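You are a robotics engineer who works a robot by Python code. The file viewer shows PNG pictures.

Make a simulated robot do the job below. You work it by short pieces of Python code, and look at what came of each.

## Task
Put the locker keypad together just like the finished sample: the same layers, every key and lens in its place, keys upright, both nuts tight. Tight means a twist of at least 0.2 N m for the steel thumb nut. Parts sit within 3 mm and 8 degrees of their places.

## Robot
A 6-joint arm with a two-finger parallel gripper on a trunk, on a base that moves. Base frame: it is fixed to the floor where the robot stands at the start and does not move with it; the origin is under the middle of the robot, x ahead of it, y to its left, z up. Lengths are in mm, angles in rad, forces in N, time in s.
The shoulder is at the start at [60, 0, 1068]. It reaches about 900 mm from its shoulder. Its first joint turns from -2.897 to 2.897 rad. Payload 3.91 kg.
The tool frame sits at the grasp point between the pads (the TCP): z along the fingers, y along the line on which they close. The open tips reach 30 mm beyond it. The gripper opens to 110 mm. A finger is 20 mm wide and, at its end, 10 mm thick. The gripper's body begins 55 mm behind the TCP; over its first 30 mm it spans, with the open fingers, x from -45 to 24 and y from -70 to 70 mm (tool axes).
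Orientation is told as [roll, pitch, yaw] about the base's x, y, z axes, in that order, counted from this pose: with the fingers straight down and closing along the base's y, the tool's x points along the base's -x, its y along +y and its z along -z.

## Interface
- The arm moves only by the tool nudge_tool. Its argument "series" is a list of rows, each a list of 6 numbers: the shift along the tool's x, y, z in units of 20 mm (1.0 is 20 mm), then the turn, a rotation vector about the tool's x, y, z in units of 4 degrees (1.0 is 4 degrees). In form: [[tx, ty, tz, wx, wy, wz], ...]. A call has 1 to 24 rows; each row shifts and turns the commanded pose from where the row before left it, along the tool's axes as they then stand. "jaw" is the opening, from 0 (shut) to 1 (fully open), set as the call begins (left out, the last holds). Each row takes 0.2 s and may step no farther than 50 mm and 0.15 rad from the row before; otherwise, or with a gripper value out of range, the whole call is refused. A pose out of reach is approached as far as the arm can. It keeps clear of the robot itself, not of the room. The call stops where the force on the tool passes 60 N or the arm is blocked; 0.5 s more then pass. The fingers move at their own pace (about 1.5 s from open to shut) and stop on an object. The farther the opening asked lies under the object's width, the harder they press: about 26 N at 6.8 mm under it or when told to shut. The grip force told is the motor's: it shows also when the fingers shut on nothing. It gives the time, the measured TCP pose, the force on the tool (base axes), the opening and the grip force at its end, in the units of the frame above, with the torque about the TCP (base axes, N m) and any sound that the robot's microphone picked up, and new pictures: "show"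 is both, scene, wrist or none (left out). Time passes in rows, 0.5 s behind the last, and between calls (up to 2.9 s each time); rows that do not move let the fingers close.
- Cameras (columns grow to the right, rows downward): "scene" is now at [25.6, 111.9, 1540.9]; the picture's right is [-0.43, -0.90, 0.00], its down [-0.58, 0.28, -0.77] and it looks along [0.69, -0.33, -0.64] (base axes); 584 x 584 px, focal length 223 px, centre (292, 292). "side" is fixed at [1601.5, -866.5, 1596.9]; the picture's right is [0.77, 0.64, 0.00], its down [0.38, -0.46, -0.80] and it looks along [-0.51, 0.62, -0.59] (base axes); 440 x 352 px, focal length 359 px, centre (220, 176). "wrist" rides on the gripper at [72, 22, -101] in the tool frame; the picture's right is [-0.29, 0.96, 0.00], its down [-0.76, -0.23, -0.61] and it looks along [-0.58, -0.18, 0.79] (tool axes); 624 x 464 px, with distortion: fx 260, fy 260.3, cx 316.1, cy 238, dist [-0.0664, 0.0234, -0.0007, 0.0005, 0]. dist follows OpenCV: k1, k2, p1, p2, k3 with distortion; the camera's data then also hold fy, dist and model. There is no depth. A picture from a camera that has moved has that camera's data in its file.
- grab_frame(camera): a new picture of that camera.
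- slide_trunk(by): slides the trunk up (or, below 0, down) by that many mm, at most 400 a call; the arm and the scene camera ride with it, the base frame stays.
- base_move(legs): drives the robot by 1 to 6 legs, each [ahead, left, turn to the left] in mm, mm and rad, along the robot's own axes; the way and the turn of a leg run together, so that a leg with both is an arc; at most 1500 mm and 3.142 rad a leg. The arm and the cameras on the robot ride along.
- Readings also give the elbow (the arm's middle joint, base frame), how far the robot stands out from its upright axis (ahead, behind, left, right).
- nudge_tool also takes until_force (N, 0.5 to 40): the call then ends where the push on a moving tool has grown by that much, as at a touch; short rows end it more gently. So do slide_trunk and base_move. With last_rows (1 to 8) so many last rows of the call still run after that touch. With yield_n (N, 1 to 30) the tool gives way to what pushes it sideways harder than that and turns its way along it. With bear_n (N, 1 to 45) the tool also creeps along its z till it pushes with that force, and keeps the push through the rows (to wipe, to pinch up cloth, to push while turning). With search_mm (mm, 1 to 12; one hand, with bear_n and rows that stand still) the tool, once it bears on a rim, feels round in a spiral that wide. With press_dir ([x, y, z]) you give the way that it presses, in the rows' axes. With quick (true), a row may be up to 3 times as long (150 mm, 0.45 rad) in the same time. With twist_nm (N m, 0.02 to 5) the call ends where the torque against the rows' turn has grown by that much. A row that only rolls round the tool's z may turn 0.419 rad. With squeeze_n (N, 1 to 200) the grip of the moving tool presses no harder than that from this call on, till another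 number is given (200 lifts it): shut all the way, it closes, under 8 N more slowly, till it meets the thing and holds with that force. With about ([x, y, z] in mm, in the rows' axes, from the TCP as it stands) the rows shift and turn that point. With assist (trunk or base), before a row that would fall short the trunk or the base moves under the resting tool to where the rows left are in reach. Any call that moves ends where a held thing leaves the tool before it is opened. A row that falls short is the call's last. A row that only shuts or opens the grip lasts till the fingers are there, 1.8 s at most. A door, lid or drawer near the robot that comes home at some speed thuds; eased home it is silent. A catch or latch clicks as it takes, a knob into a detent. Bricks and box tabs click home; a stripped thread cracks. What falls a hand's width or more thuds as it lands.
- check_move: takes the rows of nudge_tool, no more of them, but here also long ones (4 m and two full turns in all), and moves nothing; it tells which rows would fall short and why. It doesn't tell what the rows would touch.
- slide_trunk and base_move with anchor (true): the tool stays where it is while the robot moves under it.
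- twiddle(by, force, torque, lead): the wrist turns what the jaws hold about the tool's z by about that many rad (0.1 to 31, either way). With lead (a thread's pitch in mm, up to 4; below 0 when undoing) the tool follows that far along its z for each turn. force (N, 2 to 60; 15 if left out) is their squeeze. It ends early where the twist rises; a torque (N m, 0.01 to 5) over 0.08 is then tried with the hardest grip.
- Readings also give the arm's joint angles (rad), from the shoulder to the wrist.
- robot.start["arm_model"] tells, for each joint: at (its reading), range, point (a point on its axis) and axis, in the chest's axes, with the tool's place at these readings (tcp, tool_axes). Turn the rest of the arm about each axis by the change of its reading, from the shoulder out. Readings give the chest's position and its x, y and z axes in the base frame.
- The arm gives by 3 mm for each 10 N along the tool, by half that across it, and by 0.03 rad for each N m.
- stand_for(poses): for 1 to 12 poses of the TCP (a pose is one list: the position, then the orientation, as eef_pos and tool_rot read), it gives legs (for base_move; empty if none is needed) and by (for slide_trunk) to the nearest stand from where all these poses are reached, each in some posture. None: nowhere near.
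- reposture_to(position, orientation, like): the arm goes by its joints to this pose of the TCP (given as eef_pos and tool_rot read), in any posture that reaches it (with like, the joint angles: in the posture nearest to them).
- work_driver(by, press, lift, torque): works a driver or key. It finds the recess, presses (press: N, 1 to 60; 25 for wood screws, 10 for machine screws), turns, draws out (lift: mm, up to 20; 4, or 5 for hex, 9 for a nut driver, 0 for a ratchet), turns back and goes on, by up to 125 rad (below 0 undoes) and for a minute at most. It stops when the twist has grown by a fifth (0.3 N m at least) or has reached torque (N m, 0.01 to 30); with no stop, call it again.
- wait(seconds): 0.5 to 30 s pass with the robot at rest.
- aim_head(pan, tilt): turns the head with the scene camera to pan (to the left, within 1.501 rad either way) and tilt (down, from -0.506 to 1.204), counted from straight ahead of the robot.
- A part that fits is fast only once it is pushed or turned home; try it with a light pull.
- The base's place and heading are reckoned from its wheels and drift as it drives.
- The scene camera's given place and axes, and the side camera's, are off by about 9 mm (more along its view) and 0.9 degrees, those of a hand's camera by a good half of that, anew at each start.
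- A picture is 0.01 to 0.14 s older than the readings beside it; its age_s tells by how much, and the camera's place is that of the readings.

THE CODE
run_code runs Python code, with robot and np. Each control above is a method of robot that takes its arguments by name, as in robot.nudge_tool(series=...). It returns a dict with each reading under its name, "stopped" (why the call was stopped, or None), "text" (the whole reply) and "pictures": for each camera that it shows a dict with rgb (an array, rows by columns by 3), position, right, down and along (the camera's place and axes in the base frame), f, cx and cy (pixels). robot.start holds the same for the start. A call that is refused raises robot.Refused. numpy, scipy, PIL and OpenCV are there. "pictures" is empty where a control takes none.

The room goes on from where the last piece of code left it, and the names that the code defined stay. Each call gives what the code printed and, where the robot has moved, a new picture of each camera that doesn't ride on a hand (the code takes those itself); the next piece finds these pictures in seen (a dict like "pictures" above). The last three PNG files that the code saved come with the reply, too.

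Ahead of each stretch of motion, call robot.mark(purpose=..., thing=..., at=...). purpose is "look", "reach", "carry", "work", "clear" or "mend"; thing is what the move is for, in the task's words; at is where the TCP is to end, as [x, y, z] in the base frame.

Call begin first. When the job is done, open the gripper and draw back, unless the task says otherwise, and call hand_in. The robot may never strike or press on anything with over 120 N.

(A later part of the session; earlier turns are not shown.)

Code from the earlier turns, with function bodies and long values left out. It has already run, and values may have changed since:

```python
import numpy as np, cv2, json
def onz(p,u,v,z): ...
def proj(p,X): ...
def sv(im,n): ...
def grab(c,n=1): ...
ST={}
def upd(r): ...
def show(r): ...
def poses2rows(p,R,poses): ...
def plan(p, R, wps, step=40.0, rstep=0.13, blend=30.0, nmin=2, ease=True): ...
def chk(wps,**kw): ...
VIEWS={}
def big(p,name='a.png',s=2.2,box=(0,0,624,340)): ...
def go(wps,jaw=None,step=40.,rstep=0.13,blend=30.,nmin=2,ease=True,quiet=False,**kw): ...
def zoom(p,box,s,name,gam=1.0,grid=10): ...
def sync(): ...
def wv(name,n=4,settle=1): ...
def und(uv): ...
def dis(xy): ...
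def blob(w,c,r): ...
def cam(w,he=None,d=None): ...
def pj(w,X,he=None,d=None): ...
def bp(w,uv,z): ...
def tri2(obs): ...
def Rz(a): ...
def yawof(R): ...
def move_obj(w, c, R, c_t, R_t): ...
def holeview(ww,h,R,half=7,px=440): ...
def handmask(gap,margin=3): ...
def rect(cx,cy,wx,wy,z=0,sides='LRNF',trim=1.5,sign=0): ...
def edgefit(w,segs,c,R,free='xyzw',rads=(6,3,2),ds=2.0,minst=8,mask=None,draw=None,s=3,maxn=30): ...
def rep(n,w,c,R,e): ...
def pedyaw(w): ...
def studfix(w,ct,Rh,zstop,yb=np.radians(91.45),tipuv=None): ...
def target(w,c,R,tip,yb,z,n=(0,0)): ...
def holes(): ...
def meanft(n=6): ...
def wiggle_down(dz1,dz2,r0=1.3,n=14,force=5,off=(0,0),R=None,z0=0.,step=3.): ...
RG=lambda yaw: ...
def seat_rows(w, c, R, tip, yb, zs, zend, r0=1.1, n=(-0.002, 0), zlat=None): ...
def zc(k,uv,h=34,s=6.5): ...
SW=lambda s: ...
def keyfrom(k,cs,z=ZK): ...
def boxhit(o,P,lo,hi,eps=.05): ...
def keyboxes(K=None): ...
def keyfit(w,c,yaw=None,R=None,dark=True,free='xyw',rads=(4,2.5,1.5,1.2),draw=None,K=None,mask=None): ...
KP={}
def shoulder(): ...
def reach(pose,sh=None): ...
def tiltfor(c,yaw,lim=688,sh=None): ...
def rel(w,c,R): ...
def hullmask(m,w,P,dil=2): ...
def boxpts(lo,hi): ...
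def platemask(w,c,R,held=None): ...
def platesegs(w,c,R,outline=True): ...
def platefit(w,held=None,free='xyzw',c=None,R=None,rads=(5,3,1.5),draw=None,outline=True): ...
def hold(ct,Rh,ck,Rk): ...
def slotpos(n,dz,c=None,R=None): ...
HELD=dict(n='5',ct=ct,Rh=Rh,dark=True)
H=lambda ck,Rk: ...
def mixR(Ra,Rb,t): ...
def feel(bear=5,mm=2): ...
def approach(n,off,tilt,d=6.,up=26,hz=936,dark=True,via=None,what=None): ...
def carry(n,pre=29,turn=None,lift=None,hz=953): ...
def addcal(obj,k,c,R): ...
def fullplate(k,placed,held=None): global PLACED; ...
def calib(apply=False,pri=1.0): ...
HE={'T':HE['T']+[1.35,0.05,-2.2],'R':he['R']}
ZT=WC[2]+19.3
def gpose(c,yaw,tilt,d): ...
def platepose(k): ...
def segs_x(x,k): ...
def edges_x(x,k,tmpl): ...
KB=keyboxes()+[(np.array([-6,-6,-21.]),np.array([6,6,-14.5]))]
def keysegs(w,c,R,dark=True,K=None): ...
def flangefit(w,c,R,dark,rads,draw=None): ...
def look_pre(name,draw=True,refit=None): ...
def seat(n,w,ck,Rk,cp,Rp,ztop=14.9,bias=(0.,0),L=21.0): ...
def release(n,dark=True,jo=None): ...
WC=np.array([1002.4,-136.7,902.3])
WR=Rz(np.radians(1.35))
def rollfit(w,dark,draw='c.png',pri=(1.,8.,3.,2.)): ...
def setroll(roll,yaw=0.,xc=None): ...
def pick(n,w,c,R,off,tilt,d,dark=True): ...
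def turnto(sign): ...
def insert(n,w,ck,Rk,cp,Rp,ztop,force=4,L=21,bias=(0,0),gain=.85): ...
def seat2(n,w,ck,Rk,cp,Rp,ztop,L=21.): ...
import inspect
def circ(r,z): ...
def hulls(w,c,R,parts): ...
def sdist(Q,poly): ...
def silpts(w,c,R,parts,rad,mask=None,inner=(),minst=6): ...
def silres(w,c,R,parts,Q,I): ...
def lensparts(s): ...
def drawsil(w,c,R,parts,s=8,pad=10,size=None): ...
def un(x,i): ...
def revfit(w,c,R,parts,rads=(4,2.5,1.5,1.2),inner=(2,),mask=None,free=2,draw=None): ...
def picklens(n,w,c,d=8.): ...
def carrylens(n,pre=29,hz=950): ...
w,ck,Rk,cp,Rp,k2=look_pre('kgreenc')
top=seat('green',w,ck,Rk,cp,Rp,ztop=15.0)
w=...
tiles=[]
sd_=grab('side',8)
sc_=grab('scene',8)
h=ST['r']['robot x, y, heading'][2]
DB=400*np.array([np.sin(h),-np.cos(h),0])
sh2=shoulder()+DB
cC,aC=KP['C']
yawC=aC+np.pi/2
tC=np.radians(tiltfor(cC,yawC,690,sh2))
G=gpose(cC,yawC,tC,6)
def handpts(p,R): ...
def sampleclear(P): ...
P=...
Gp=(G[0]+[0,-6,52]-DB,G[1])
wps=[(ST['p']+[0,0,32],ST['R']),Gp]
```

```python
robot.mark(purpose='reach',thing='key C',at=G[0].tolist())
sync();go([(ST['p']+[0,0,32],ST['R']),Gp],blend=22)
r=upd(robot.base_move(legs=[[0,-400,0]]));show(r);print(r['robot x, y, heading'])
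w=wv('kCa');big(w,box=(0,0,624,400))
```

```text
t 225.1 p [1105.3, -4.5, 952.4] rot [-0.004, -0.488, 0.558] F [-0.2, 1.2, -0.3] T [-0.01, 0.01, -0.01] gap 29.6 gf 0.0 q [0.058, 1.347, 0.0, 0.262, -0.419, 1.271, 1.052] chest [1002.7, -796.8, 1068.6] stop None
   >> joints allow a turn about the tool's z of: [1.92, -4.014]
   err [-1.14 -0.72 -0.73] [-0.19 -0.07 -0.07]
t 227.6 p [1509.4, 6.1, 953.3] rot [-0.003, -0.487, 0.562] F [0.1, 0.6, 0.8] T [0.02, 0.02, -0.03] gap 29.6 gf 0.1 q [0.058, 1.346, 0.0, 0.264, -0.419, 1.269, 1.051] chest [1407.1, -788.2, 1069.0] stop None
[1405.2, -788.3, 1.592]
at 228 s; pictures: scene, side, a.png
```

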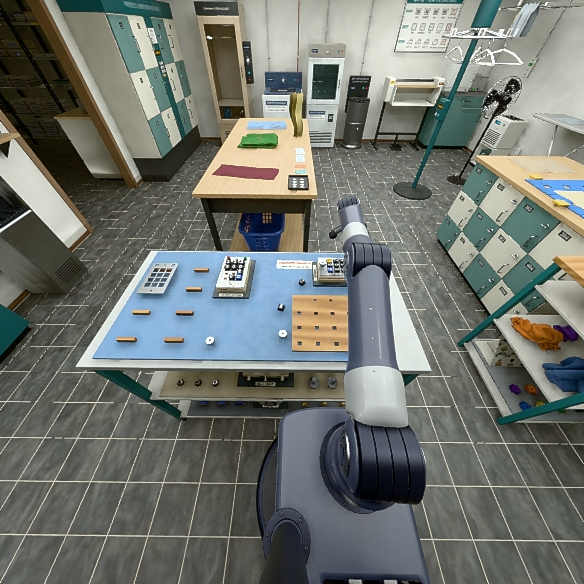

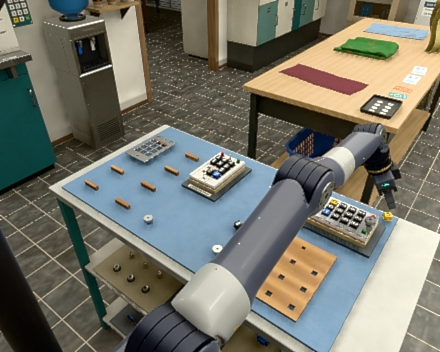

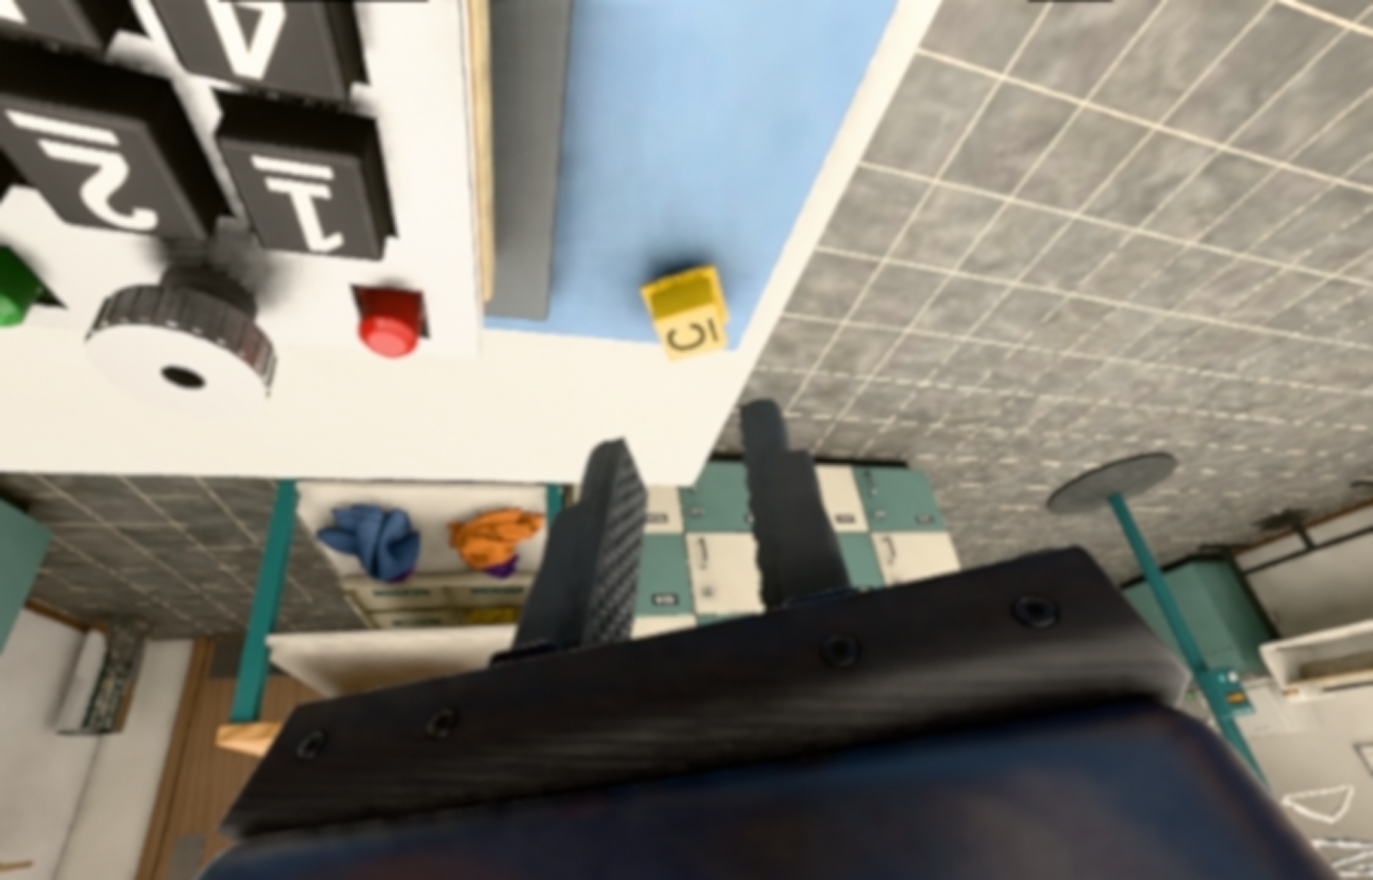

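```python
c0=bp(w,(693/2.2,334/2.2),880.2);print(c0)
c,R,e=keyfit(w,c0,aC,dark=False,rads=(3,2,1.5,1.2),draw='b.png');rep('C',w,c,R,e)
print('nut top',[bp(w,(183/2.2,377/2.2),z) for z in (929,931,933)],'red top',bp(w,(390/2.2,337/2.2),917.3),'plate corner',bp(w,(477/2.2,353/2.2),907))
zoom(w,(20,100,230,200),6,'a.png',gam=1.5)
zoom(grab('side',8),(300,110,430,250),7,'c.png')
```

```text
[1523.95   18.82  880.2 ]
C [1523.84   18.2   880.2 ] yaw -58.91 n [0.0, 0.0] (0.16, 64, 0.77) in tool [17.14  5.34 72.57]
nut top [array([1502.28,  -95.46,  929.  ]), array([1499.77,  -94.03,  931.  ]), array([1497.26,  -92.6 ,  933.  ])] red top [1499.11  -60.5   917.3 ] plate corner [1512.77  -43.96  907.  ]
at 228 s; pictures: b.png, a.png, c.png
```

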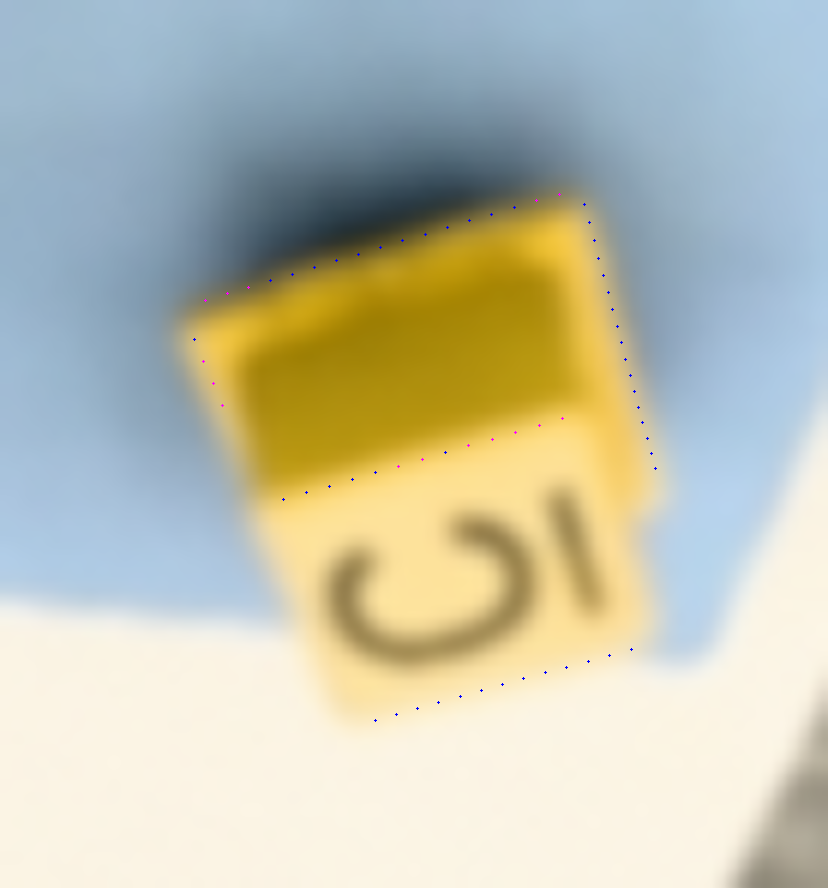

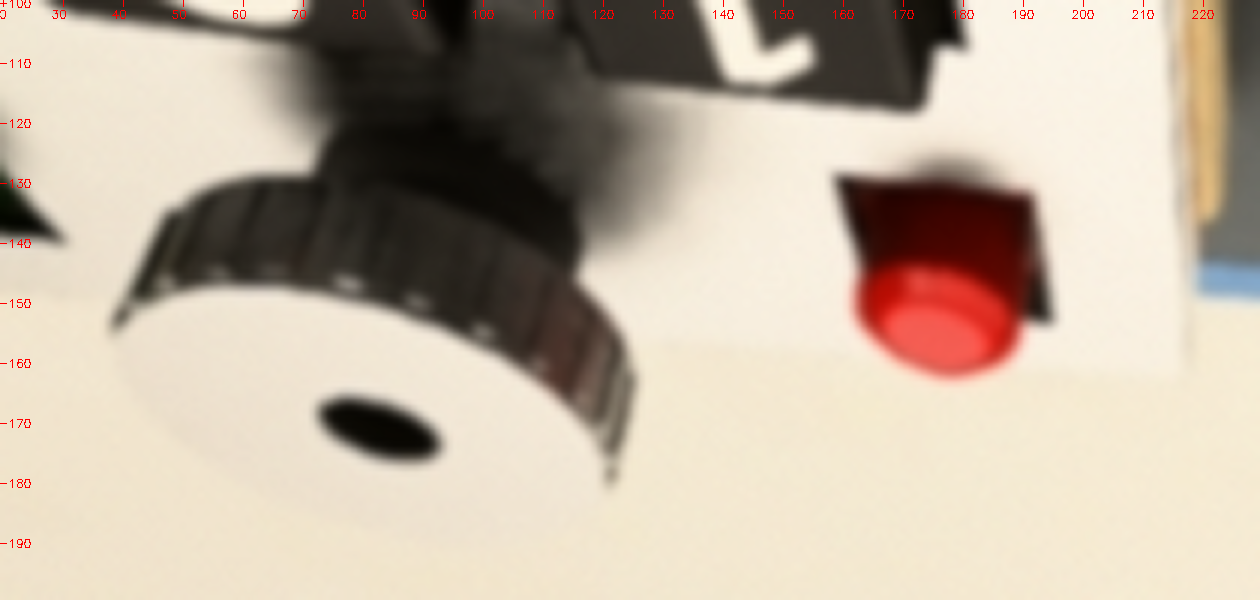

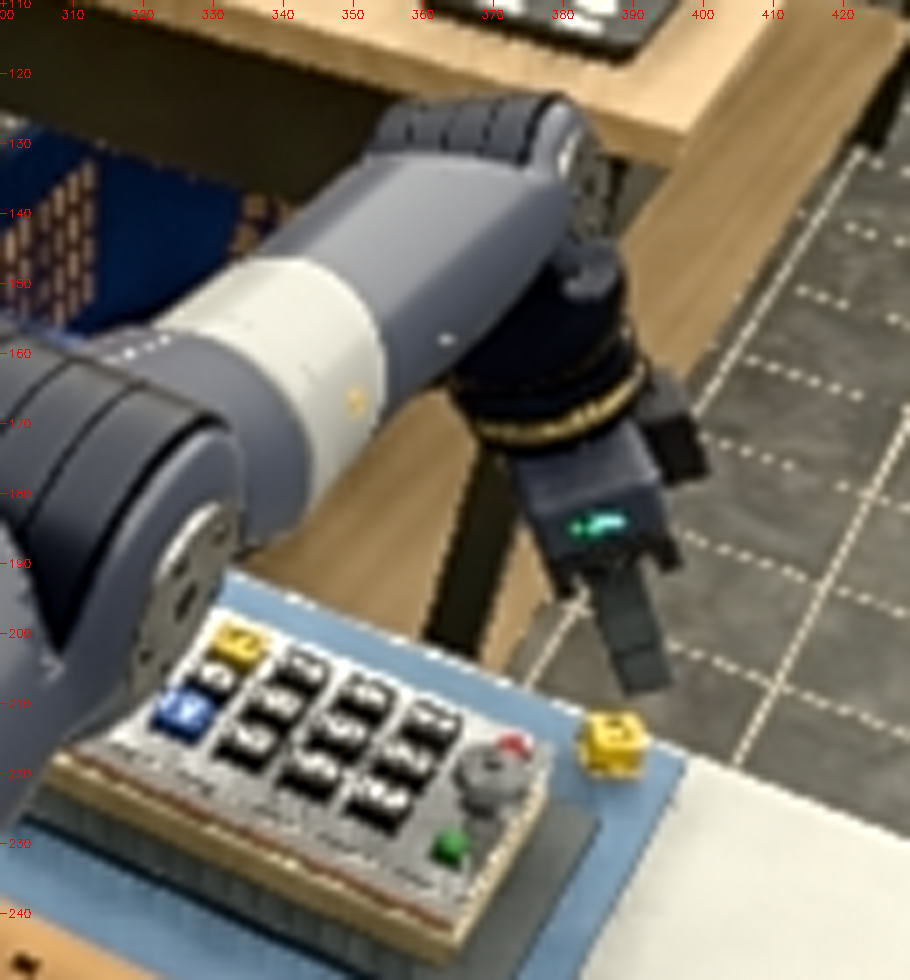

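```python
def overlay(pic,box,s,p,R,name):
    im=zoom(pic,box,s,None,gam=.7)
    def dr(P,col):
        u=np.array([proj(pic,x) for x in P])[:,:2];u=np.round((u-box[:2]+.5)*s).astype(np.int32)
        for i in range(8):
            for j in range(i):
                if bin(i^j).count('1')==1: cv2.line(im,tuple(u[i].tolist()),tuple(u[j].tolist()),col,1)
    dr(boxpts((-45,-70,-85),(24,70,-55))@R.T+p,(0,255,0));dr((boxpts((-25,-25,-25),(25,25,5))@HE['R'].T+HE['T'])@R.T+p,(255,0,0));dr(boxpts((-10,-25,-55),(10,25,30))@R.T+p,(255,255,0))
    return im
v=VIEWS['kgreenr']
a=overlay(sd_,(200,95,280,175),8,v['p'],v['R'],None);b=zoom(sd_,(200,95,280,175),8,None,gam=.7)
sv(np.hstack([a,b]),'a.png')
s2=grab('scene',8)
a=overlay(s2,(315,185,385,255),9,w['p'],w['R'],None);b=zoom(s2,(315,185,385,255),9,None,gam=.7)
sv(np.hstack([a,b]),'b.png')
```

```text
at 228 s; pictures: a.png, b.png
```

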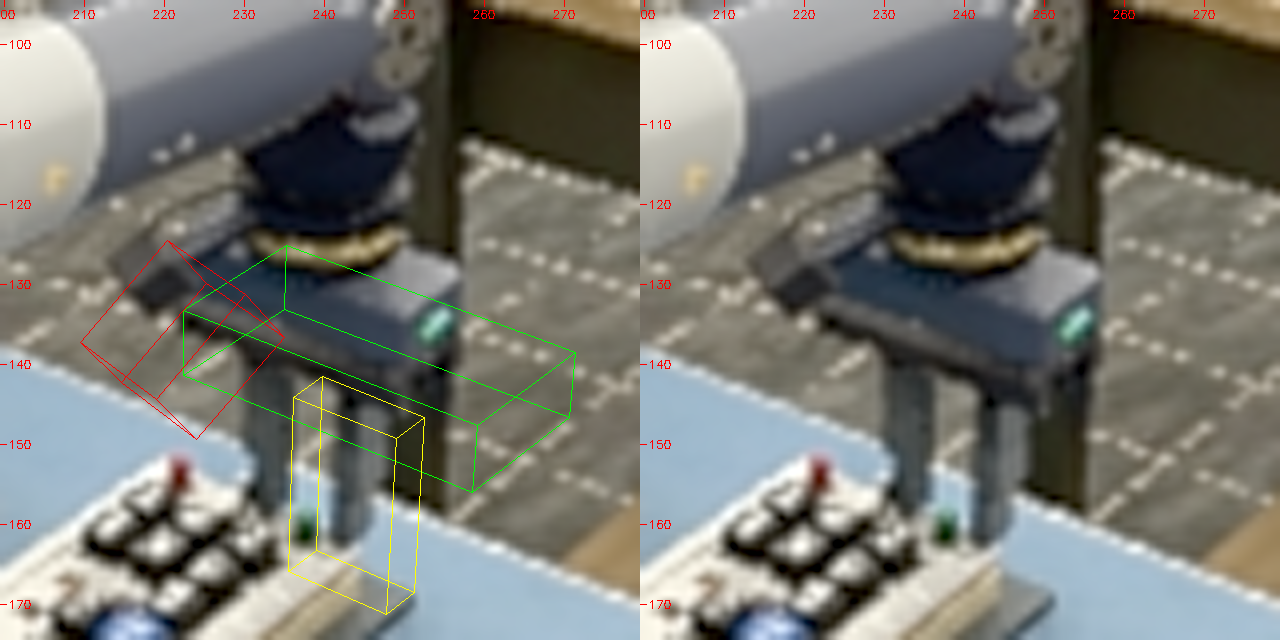

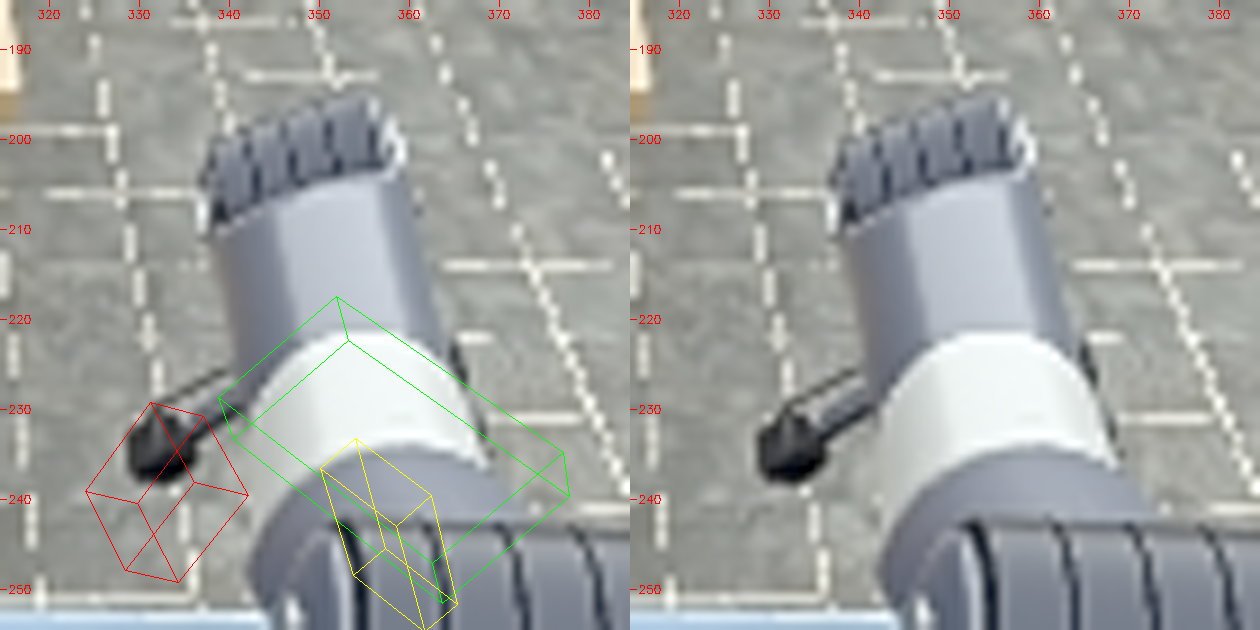

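```python
G=gpose(c,yawof(R)+np.pi/2,tC,6);print(reach(G));chk([(G[0]+[0,0,15],G[1]),G],step=10,blend=3)
for k,P in handpts(*G).items(): print(k,sampleclear(P-[2,-1.5,0]))
HELD.pop('boxes',None);HELD.pop('L',None)
if reach(G)<693:
    print(pick('C',w,c,R,90,tC,6.,dark=False));big(VIEWS['kCb'],box=(0,0,624,400))
```

```text
689.8337814937025
7 every row is in reach
body [118.2  10.8  30.4  20.4  70.4]
body2 [94.9 24.7 47.1 37.1 87.1]
cam [30.3 85.8 23.  13.5 63. ]
fing [140.3  42.3  10.5  19.   17.8]
t 230.7 p [1510.0, 11.6, 901.8] rot [0.005, -0.49, 0.543] F [0.1, -0.5, 1.0] T [-0.01, 0.04, 0.03] gap 19.1 gf 19.1 q [0.058, 1.45, 0.0, 0.202, -0.431, 1.234, 1.089] chest [1407.3, -788.1, 1069.0] stop None
   >> mean force: [-0.18, 0.02, -0.25]
   >> joints allow a turn about the tool's z of: [1.92, -4.014]
z readings [-0.23  0.22 -0.45  0.47]
held [1523.15   18.47  879.97] yaw -58.97 n [0.0, 0.0] (0.31, 26, 0.81) in tool [-2.33  0.19 25.46]
True
at 231 s; pictures: scene, side, c.png, a.png
```

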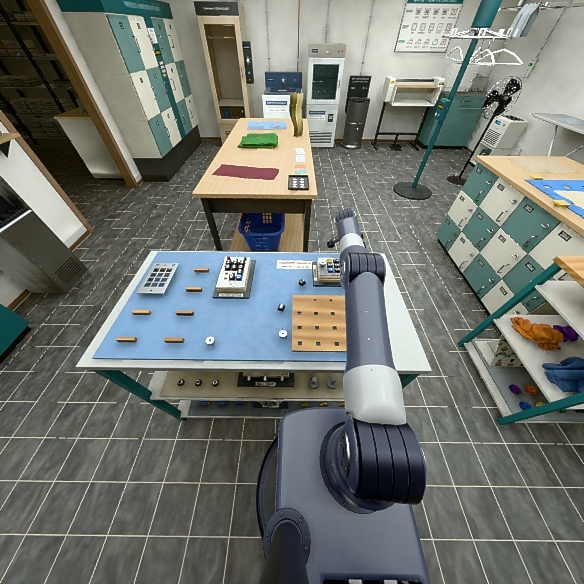

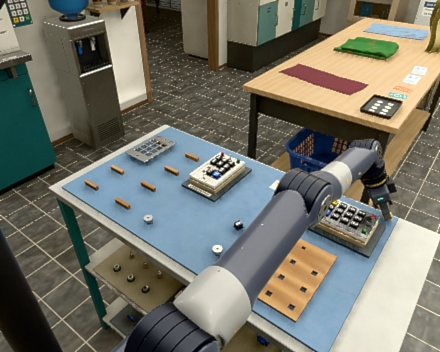

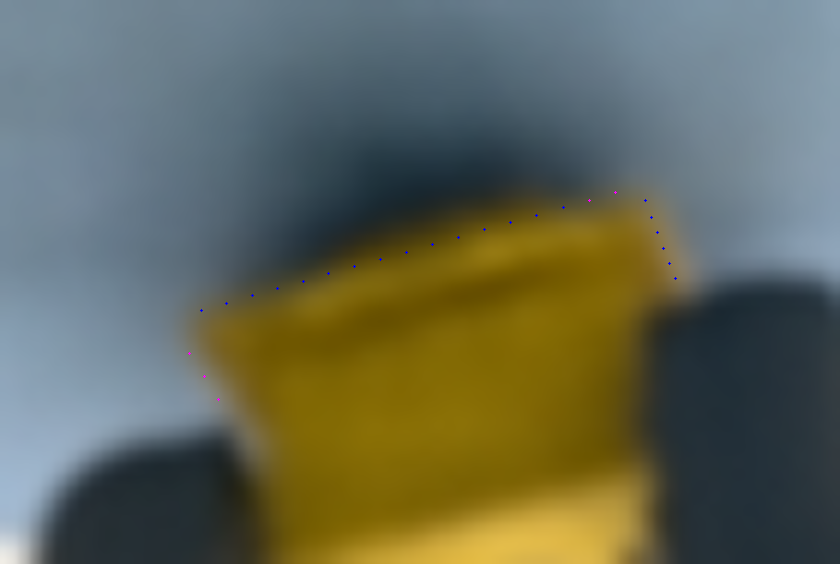

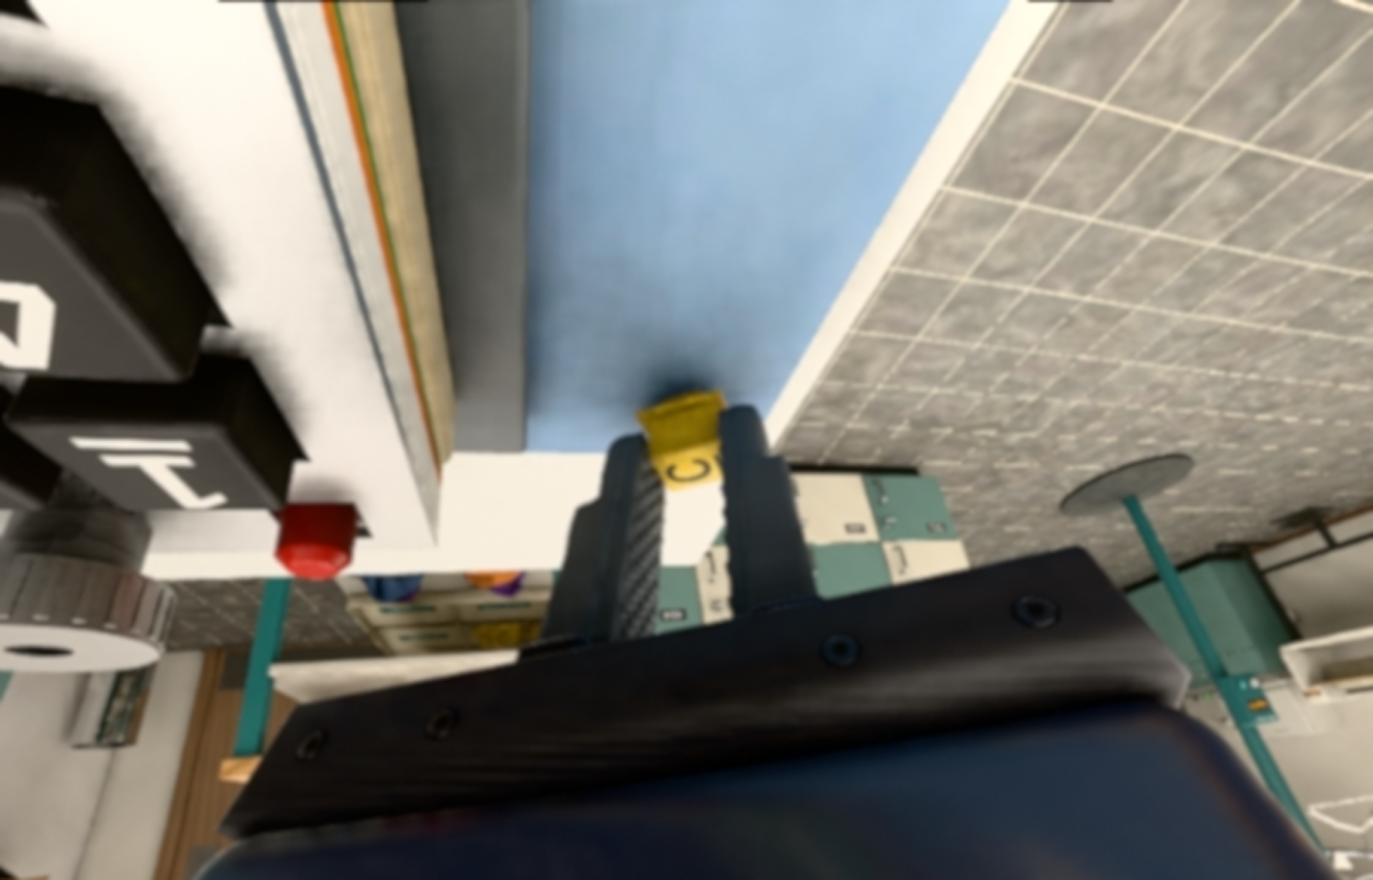

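```python
c,R=HELD['c'],HELD['R'];a=yawof(R);da=turnto(1);Rr=lambda t:Rz(a+da*t-np.pi/2);print(np.degrees(da))
s=slotpos('C',52)+DB+[2,0,0]
wps=[H(c+[-2,-4,55],R),H(c+[-15,-45,98],Rr(.25)),H(np.r_[s[:2]+[30,35],975],Rr(.8)),H(s,Rr(1))]
p,Rt=ST['p'],ST['R'];ps=plan(p,Rt,wps,blend=25);rows=poses2rows(p,Rt,ps);t=robot.check_move(series=rows[:24])['text'];print(len(rows),t,[round(reach(q)) for q in ps])
for q in ps:
    K=np.vstack([boxpts(lo,hi) for lo,hi in KB])@(q[1]@HELD['Rh']).T+q[0]+q[1]@HELD['ct']
    print([min(sampleclear(P)) for P in handpts(*q).values()],min(sampleclear(K)),end='; ')
```

```text
150.3159684072023
23 every row is in reach [689, 682, 667, 651, 636, 623, 610, 599, 589, 581, 574, 568, 564, 561, 560, 559, 560, 562, 564, 566, 570, 574, 575]
[np.float64(29.6), np.float64(45.9), np.float64(34.8), np.float64(18.6)] 25.8; [np.float64(62.3), np.float64(79.1), np.float64(67.7), np.float64(36.2)] 34.4; [np.float64(72.1), np.float64(88.7), np.float64(75.5), np.float64(43.0)] 34.8; [np.float64(80.9), np.float64(97.4), np.float64(85.0), np.float64(48.4)] 36.6; [np.float64(89.2), np.float64(105.9), np.float64(93.2), np.float64(53.5)] 38.0; [np.float64(96.4), np.float64(113.4), np.float64(102.1), np.float64(58.4)] 38.5; [np.float64(101.5), np.float64(119.3), np.float64(109.4), np.float64(58.5)] 38.1; [np.float64(104.3), np.float64(123.4), np.float64(115.7), np.float64(57.0)] 38.3; [np.float64(105.1), np.float64(126.1), np.float64(120.8), np.float64(54.8)] 37.4; [np.float64(105.1), np.float64(128.0), np.float64(125.6), np.float64(52.8)] 32.6; [np.float64(105.4), np.float64(129.7), np.float64(129.7), np.float64(52.0)] 30.2; [np.float64(105.8), np.float64(131.0), np.float64(133.0), np.float64(51.7)] 30.4; [np.float64(105.9), np.float64(131.6), np.float64(135.3), np.float64(51.4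)] 33.2; [np.float64(105.5), np.float64(131.2), np.float64(136.6), np.float64(51.1)] 37.1; [np.float64(104.7), np.float64(129.8), np.float64(137.0), np.float64(51.3)] 36.9; [np.float64(103.7), np.float64(127.5), np.float64(136.6), np.float64(53.4)] 36.6; [np.float64(102.5), np.float64(124.3), np.float64(134.9), np.float64(57.5)] 36.0; [np.float64(100.9), np.float64(120.2), np.float64(131.1), np.float64(61.4)] 34.4; [np.float64(97.9), np.float64(115.4), np.float64(125.5), np.float64(58.4)] 31.4; [np.float64(94.3), np.float64(110.3), np.float64(117.7), np.float64(54.1)] 27.6; [np.float64(92.0), np.float64(105.2), np.float64(108.5), np.float64(49.1)] 26.0; [np.float64(92.7), np.float64(100.5), np.float64(99.2), np.float64(44.1)] 28.5; [np.float64(93.7), np.float64(99.3), np.float64(95.9), np.float64(42.3)] 28.9;
at 231 s; pictures: scene, side
```

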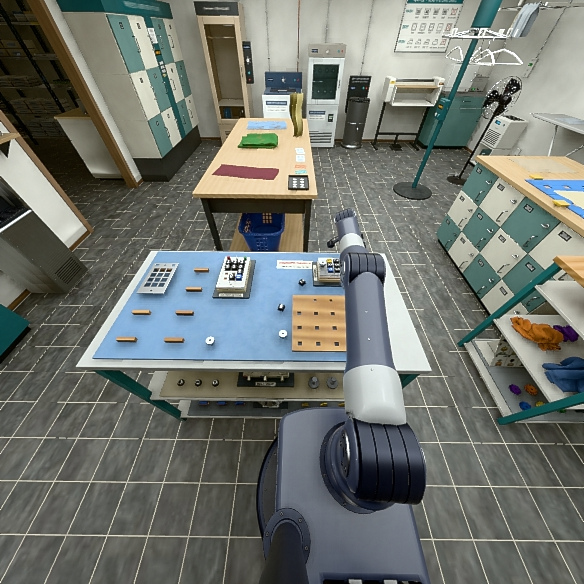

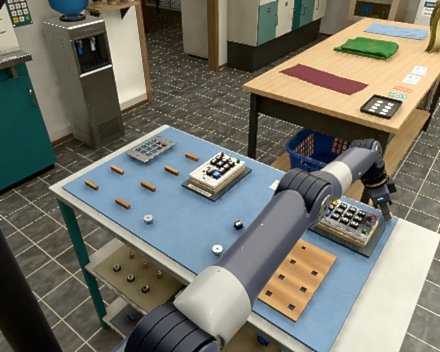

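```python
robot.mark(purpose='carry',thing='key C',at=H(slotpos('C',15),WR)[0].tolist())
r=go(wps,blend=25)
if not r['stopped'] and r['finger_gap']>17:
    r=upd(robot.base_move(legs=[[-1,400,0]]));show(r);print(r['robot x, y, heading'])
w=wv('kCc');big(w,box=(0,0,624,400))
```

```text
t 235.6 p [1390.3, -166.7, 975.5] rot [0.008, -0.484, -3.119] F [-0.5, 0.7, -0.2] T [-0.01, 0.01, 0.02] gap 18.8 gf 25.7 q [0.168, 0.918, 0.0, 1.04, 0.496, 1.309, -1.899] chest [1407.3, -788.5, 1069.0] stop None
   >> joints allow a turn about the tool's z of: [4.887, -1.047]
   err [-1.98  2.07 -0.18] [-0.26 -0.27  0.16]
t 238.2 p [983.2, -176.7, 975.8] rot [0.007, -0.485, -3.121] F [0.7, 0.5, 0.6] T [0.01, 0.02, 0.0] gap 18.8 gf 26.5 q [0.168, 0.918, 0.0, 1.042, 0.496, 1.307, -1.897] chest [998.7, -797.6, 1068.6] stop None
[997.9, -799.1, 1.592]
at 238 s; pictures: scene, side, a.png
```

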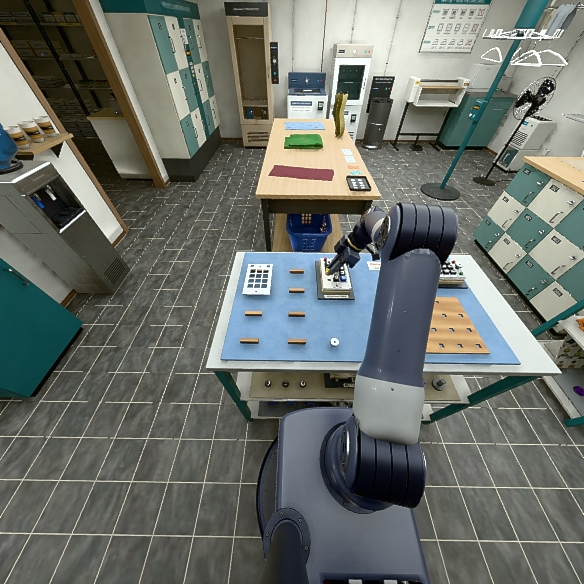

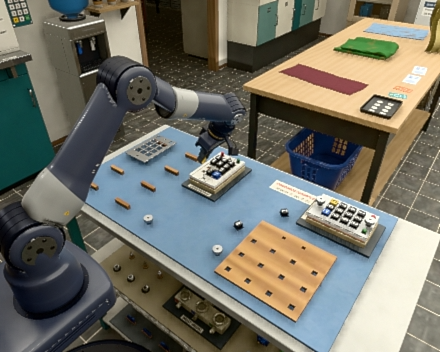

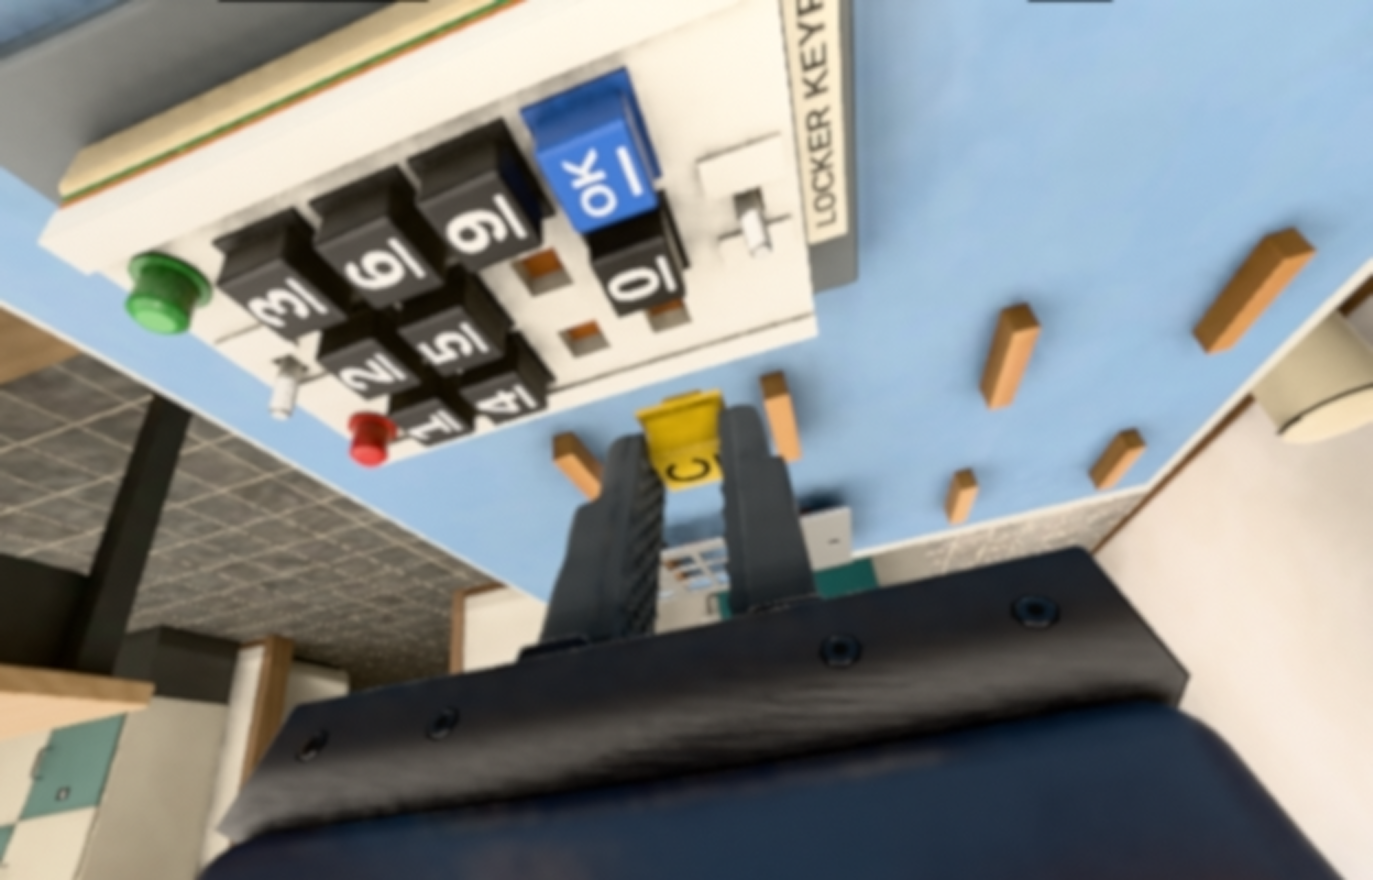

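```python
ck=w['p']+w['R']@HELD['ct'];Rk=w['R']@HELD['Rh']
print('hole8',bp(w,(541/2.2,271/2.2),902.3),slotpos('8',0),'hole7',bp(w,(585/2.2,338/2.2),902.3),slotpos('7',0))
d0=bp(w,(541/2.2,271/2.2),902.3)-slotpos('8',0)
for free in('xyw','xyzw'):
    cp,Rp,e=platefit(w,(ck,Rk,KB),c=WC+d0,free=free,rads=(4,3,2,1.5),draw='b.png');rep('plate',w,cp,Rp,e)
print('near tip',bp(w,blob(w,(759/2.2,246/2.2),4),ZT),'far tip',bp(w,(282/2.2,412/2.2),ZT),'green',bp(w,(156/2.2,315/2.2),917.3),slotpos('green',15,cp,Rp),'red',bp(w,(369/2.2,455/2.2),917.3),slotpos('red',15,cp,Rp))
print(KB);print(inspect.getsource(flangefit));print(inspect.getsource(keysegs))
def drawkey(w,ck,Rk,name,s=16):
    u=pj(w,ck+Rk@[0,0,-9]).round().astype(int);box=np.array([u[0]-32,u[1]-32,u[0]+32,u[1]+30]);im=zoom(w,box,s,None)
    for lo,hi in KB:
        U=np.round((pj(w,boxpts(lo,hi)@Rk.T+ck)-box[:2]+.5)*s-.5).astype(int)
        for i in range(8):
            for j in range(i):
                if bin(i^j).count('1')==1: cv2.line(im,tuple(U[i].tolist()),tuple(U[j].tolist()),(255,0,0),1)
    sv(im,name)
drawkey(w,ck,Rk,'c.png')
```

```text
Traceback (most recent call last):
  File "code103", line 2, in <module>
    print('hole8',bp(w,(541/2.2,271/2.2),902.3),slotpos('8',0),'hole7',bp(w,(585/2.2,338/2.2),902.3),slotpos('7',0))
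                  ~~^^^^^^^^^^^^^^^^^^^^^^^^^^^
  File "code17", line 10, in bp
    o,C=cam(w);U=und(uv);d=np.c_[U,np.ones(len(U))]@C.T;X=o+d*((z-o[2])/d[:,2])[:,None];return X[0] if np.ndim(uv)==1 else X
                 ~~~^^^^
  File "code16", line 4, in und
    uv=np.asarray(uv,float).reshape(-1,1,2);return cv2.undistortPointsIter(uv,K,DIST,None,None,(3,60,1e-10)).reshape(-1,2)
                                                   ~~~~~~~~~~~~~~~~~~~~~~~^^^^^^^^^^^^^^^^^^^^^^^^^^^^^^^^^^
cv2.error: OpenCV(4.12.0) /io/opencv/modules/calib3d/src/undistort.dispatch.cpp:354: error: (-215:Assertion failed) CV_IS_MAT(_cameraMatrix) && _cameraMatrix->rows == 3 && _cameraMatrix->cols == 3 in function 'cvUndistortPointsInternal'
at 238 s; pictures: none, as the robot has not moved
```

```python
K=np.array([[260.0,0,316.1],[0,260.3,238.0],[0,0,1]])
print(dis(und([100,100])))
ck=w['p']+w['R']@HELD['ct'];Rk=w['R']@HELD['Rh']
print('hole8',bp(w,(541/2.2,271/2.2),902.3),slotpos('8',0),'hole7',bp(w,(585/2.2,338/2.2),902.3),slotpos('7',0))
d0=bp(w,(541/2.2,271/2.2),902.3)-slotpos('8',0)
for free in('xyw','xyzw'):
    cp,Rp,e=platefit(w,(ck,Rk,KB),c=WC+d0,free=free,rads=(4,3,2,1.5),draw='b.png');rep('plate',w,cp,Rp,e)
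print('near tip',bp(w,(759/2.2,246/2.2),ZT),'far tip',bp(w,(282/2.2,412/2.2),ZT),'green',bp(w,(156/2.2,315/2.2),917.3),slotpos('green',15,cp,Rp),'red',bp(w,(369/2.2,455/2.2),917.3),slotpos('red',15,cp,Rp))
print(KB)
def drawkey(w,ck,Rk,name,s=14):
    u=pj(w,ck+Rk@[0,0,-9]).round().astype(int);box=np.array([u[0]-32,u[1]-32,u[0]+32,u[1]+30]);im=zoom(w,box,s,None)
    for lo,hi in KB:
        U=np.round((pj(w,boxpts(lo,hi)@Rk.T+ck)-box[:2]+.5)*s-.5).astype(int)
        for i in range(8):
            for j in range(i):
                if bin(i^j).count('1')==1: cv2.line(im,tuple(U[i].tolist()),tuple(U[j].tolist()),(255,0,0),1)
    sv(im,name)
drawkey(w,ck,Rk,'c.png')
```

```text
[[100. 100.]]
hole8 [1002.32 -152.22  902.3 ] [1002.72 -150.2   902.3 ] hole7 [ 975.39 -153.32  902.3 ] [ 975.73 -150.83  902.3 ]
plate [1001.99 -138.56  902.3 ] yaw 91.37 n [0.0, 0.0] (0.15, 48, 0.98) in tool [ 50.92 -39.71  54.43]
plate [1000.55 -138.11  900.87] yaw 91.32 n [0.0, 0.0] (0.08, 49, 1.0) in tool [ 50.33 -40.21  56.36]
near tip [1005.42 -208.21  921.38] far tip [1000.7   -71.25  921.38] green [1035.01  -70.51  917.3 ] [1032.91  -66.35  915.87] red [969.03 -72.63 917.3 ] [964.93 -67.91 915.87]
[(array([ -9.5,  -9.5, -13.1]), array([9.5, 9.5, 0. ])), (array([-11.65, -11.65, -14.5 ]), array([ 11.65,  11.65, -13.1 ])), (array([ -6.,  -6., -21.]), array([  6. ,   6. , -14.5]))]
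at 238 s; pictures: b.png, c.png
```

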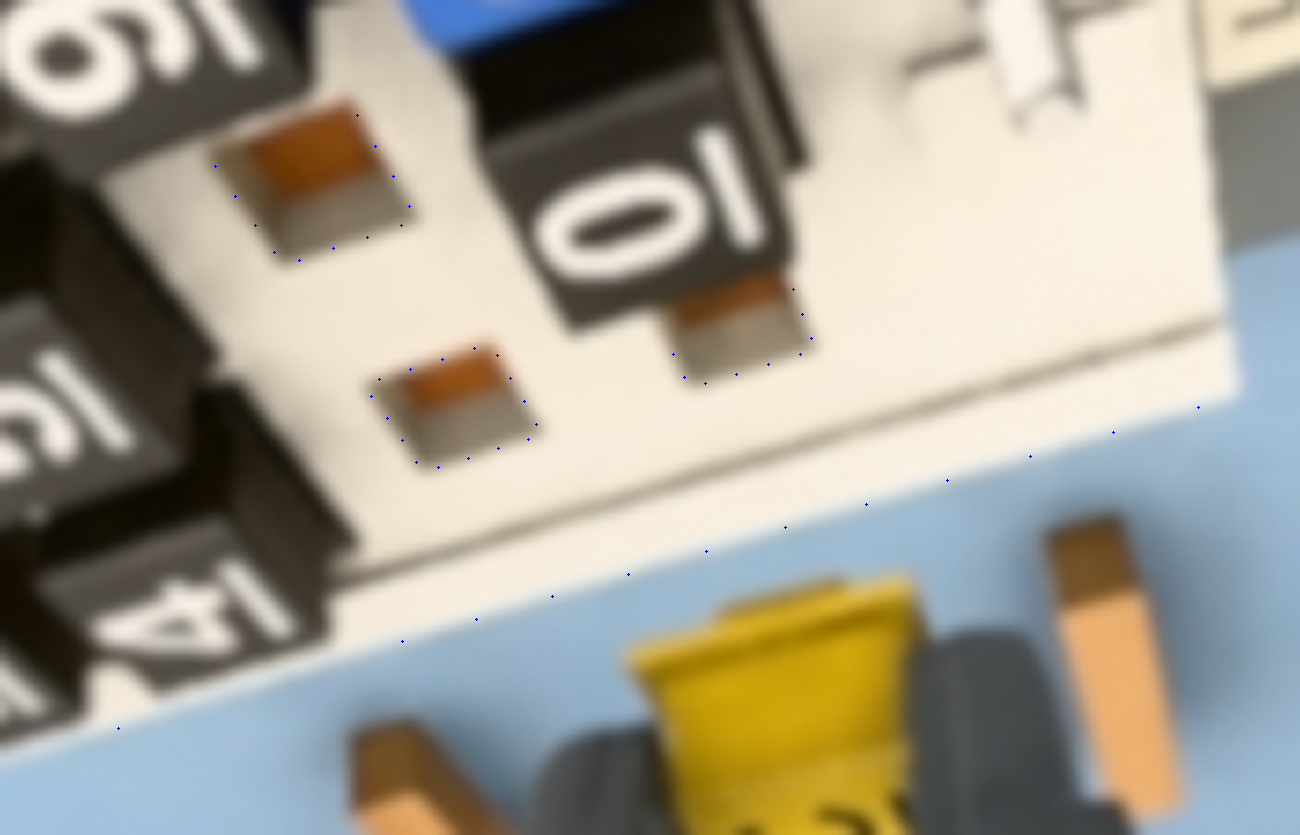

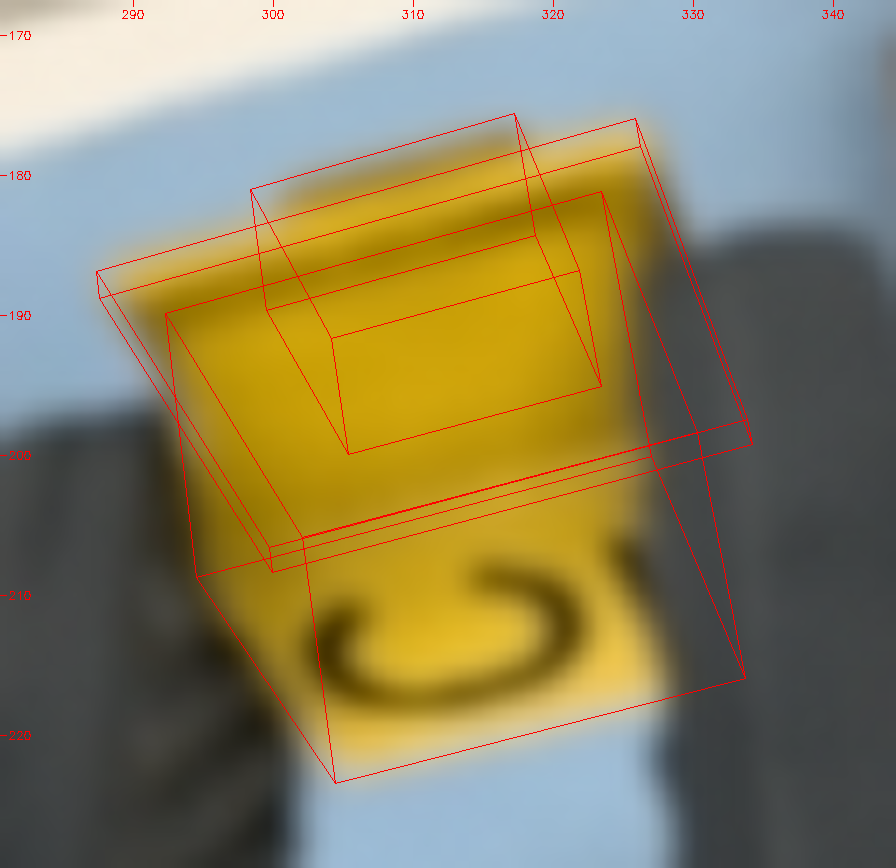

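```python
def platefit2(w,held,c,R,free='xyzw',draw=None,rads=(2,1.5,1.2)):
    for i,r in enumerate(rads):
        s=platesegs(w,c,R,True);o=(cam(w)[0]-c)@R
        if o[1]>-80: s+=rect(0,0,84,168,sides='N',trim=2,sign=-1)
        if o[1]<80: s+=rect(0,0,84,168,sides='F',trim=2,sign=-1)
        c,R,e=edgefit(w,s,c,R,free,rads=(r,),mask=platemask(w,c,R,held),draw=draw if i==len(rads)-1 else None,maxn=20,minst=10)
    return c,R,e
for fr in('xyzw','xyzwt'):
    c2,R2,e=platefit2(w,(ck,Rk,KB),cp,Rp,fr,draw='b.png',rads=(4,3,2,1.5));rep(fr,w,c2,R2,e);print('slot C',slotpos('C',0,c2,R2))
for k in ('k9c','k9d','k9e','k9r','k5c','k5d','k5e','k2c','k2d'):
    v=VIEWS[k]
    if 'plate' in v: print(k,'tilt %.0f yaw %.0f'%(np.degrees(np.arccos(-v['R'][2,2])),np.degrees(yawof(v['R'])-np.pi/2)),v['plate'][0])
```

```text
xyzw [1000.17 -137.99  900.53] yaw 91.43 n [0.0, 0.0] (0.11, 73, 0.99) in tool [ 50.15 -40.35  56.83]
slot C [ 974.19 -179.15  900.53]
xyzwt [1000.37 -137.98  900.69] yaw 91.57 n [0.0009, 0.0031] (0.11, 73, 1.0) in tool [ 50.25 -40.35  56.6 ]
slot C [ 974.49 -179.21  900.84]
k9c tilt 26 yaw -269 [1001.82 -136.88  902.5 ]
k9d tilt 26 yaw -269 [1002.52 -136.64  903.16]
k9e tilt 26 yaw -269 [1002.65 -136.16  902.63]
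k9r tilt 26 yaw -269 [1003.22 -135.98  902.73]
at 238 s; pictures: b.png
```

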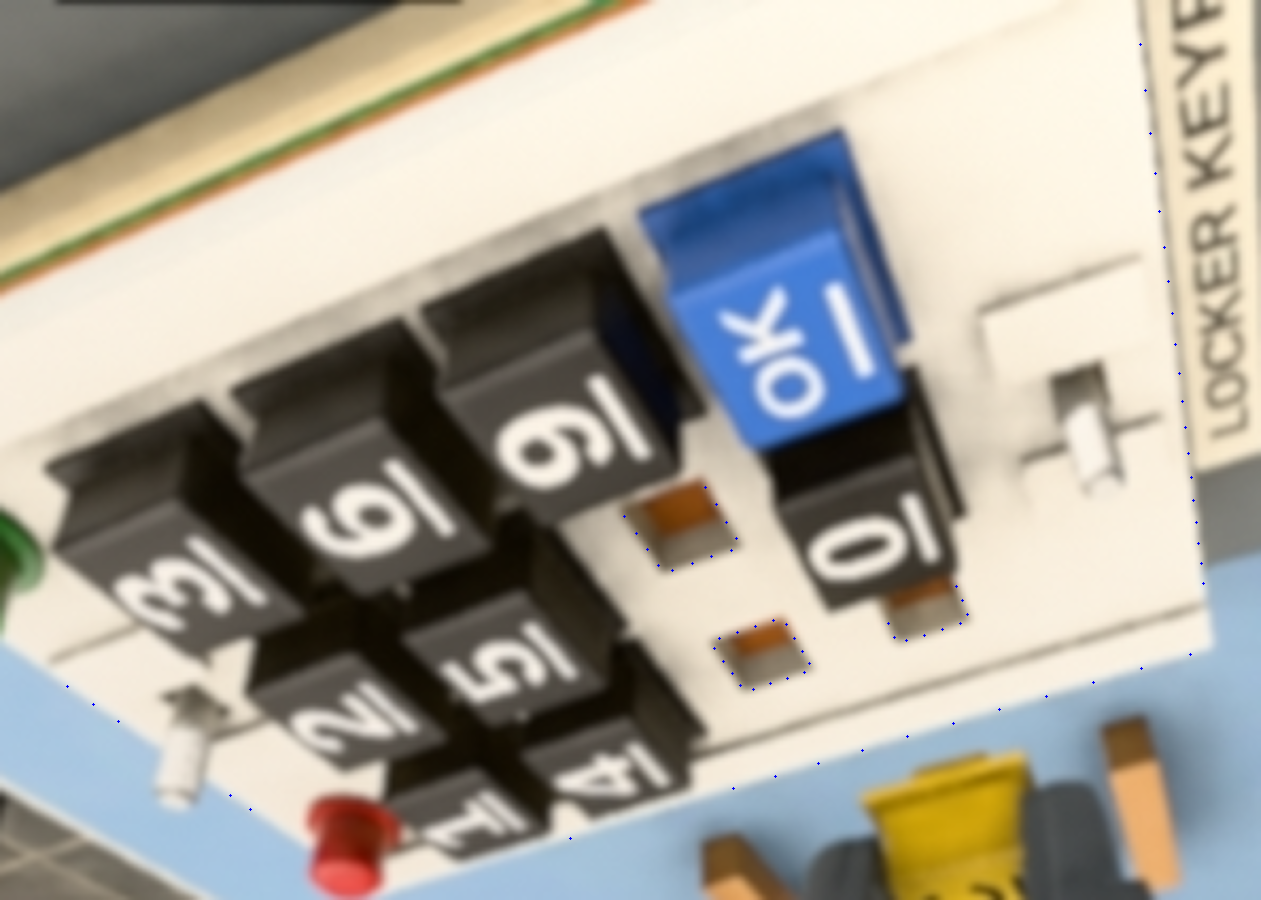

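```python
WC0,WR0=WC.copy(),WR.copy()
WC=np.array([1000.4,-138.0,900.8]);WR=Rz(np.radians(1.42))
go([H(slotpos('C',41),WR),H(slotpos('C',29),WR)],step=12,blend=4,until_force=5)
w,ck,Rk,cp,Rp,k2=look_pre('kCc2')
c2,R2,e=platefit2(w,(ck,Rk,KB),cp,Rp,draw='b.png');rep('p2',w,c2,R2,e);print((ck+Rk@[0,0,-21]-slotpos('C',0,c2,R2))@R2)
drawkey(w,ck,Rk,'c.png');big(w)
```

```text
t 239.7 p [987.2, -178.4, 953.1] rot [0.0, -0.495, -3.117] F [-0.3, -0.3, -1.2] T [-0.04, 0.0, 0.0] gap 18.8 gf 26.5 q [0.182, 0.949, 0.0, 1.063, 0.511, 1.265, -1.941] chest [998.5, -797.6, 1068.6] stop None
   >> joints allow a turn about the tool's z of: [4.887, -1.047]
   err [-1.22  0.16  1.92] [ 0.13  0.36 -0.01]
plate [ 999.48 -138.4   902.94] yaw 91.37 n [0.0, 0.0] (0.12, 30, 1.0) in tool [ 35.76 -40.31  37.68]
key refit shift (tool) [-0.06  0.3   0.03] (0.16, 26, 1.0)
in tool [-2.38  0.4  25.48] stem end rel. hole [-0.91 -0.17  7.77] yaw off -0.01 lean [0.005, -0.004]
p2 [ 998.74 -138.02  902.37] yaw 91.59 n [0.0, 0.0] (0.15, 54, 0.94) in tool [ 35.39 -40.7   38.53]
[-0.34 -0.46  8.34]
at 240 s; pictures: scene, side, b.png, c.png, a.png
```

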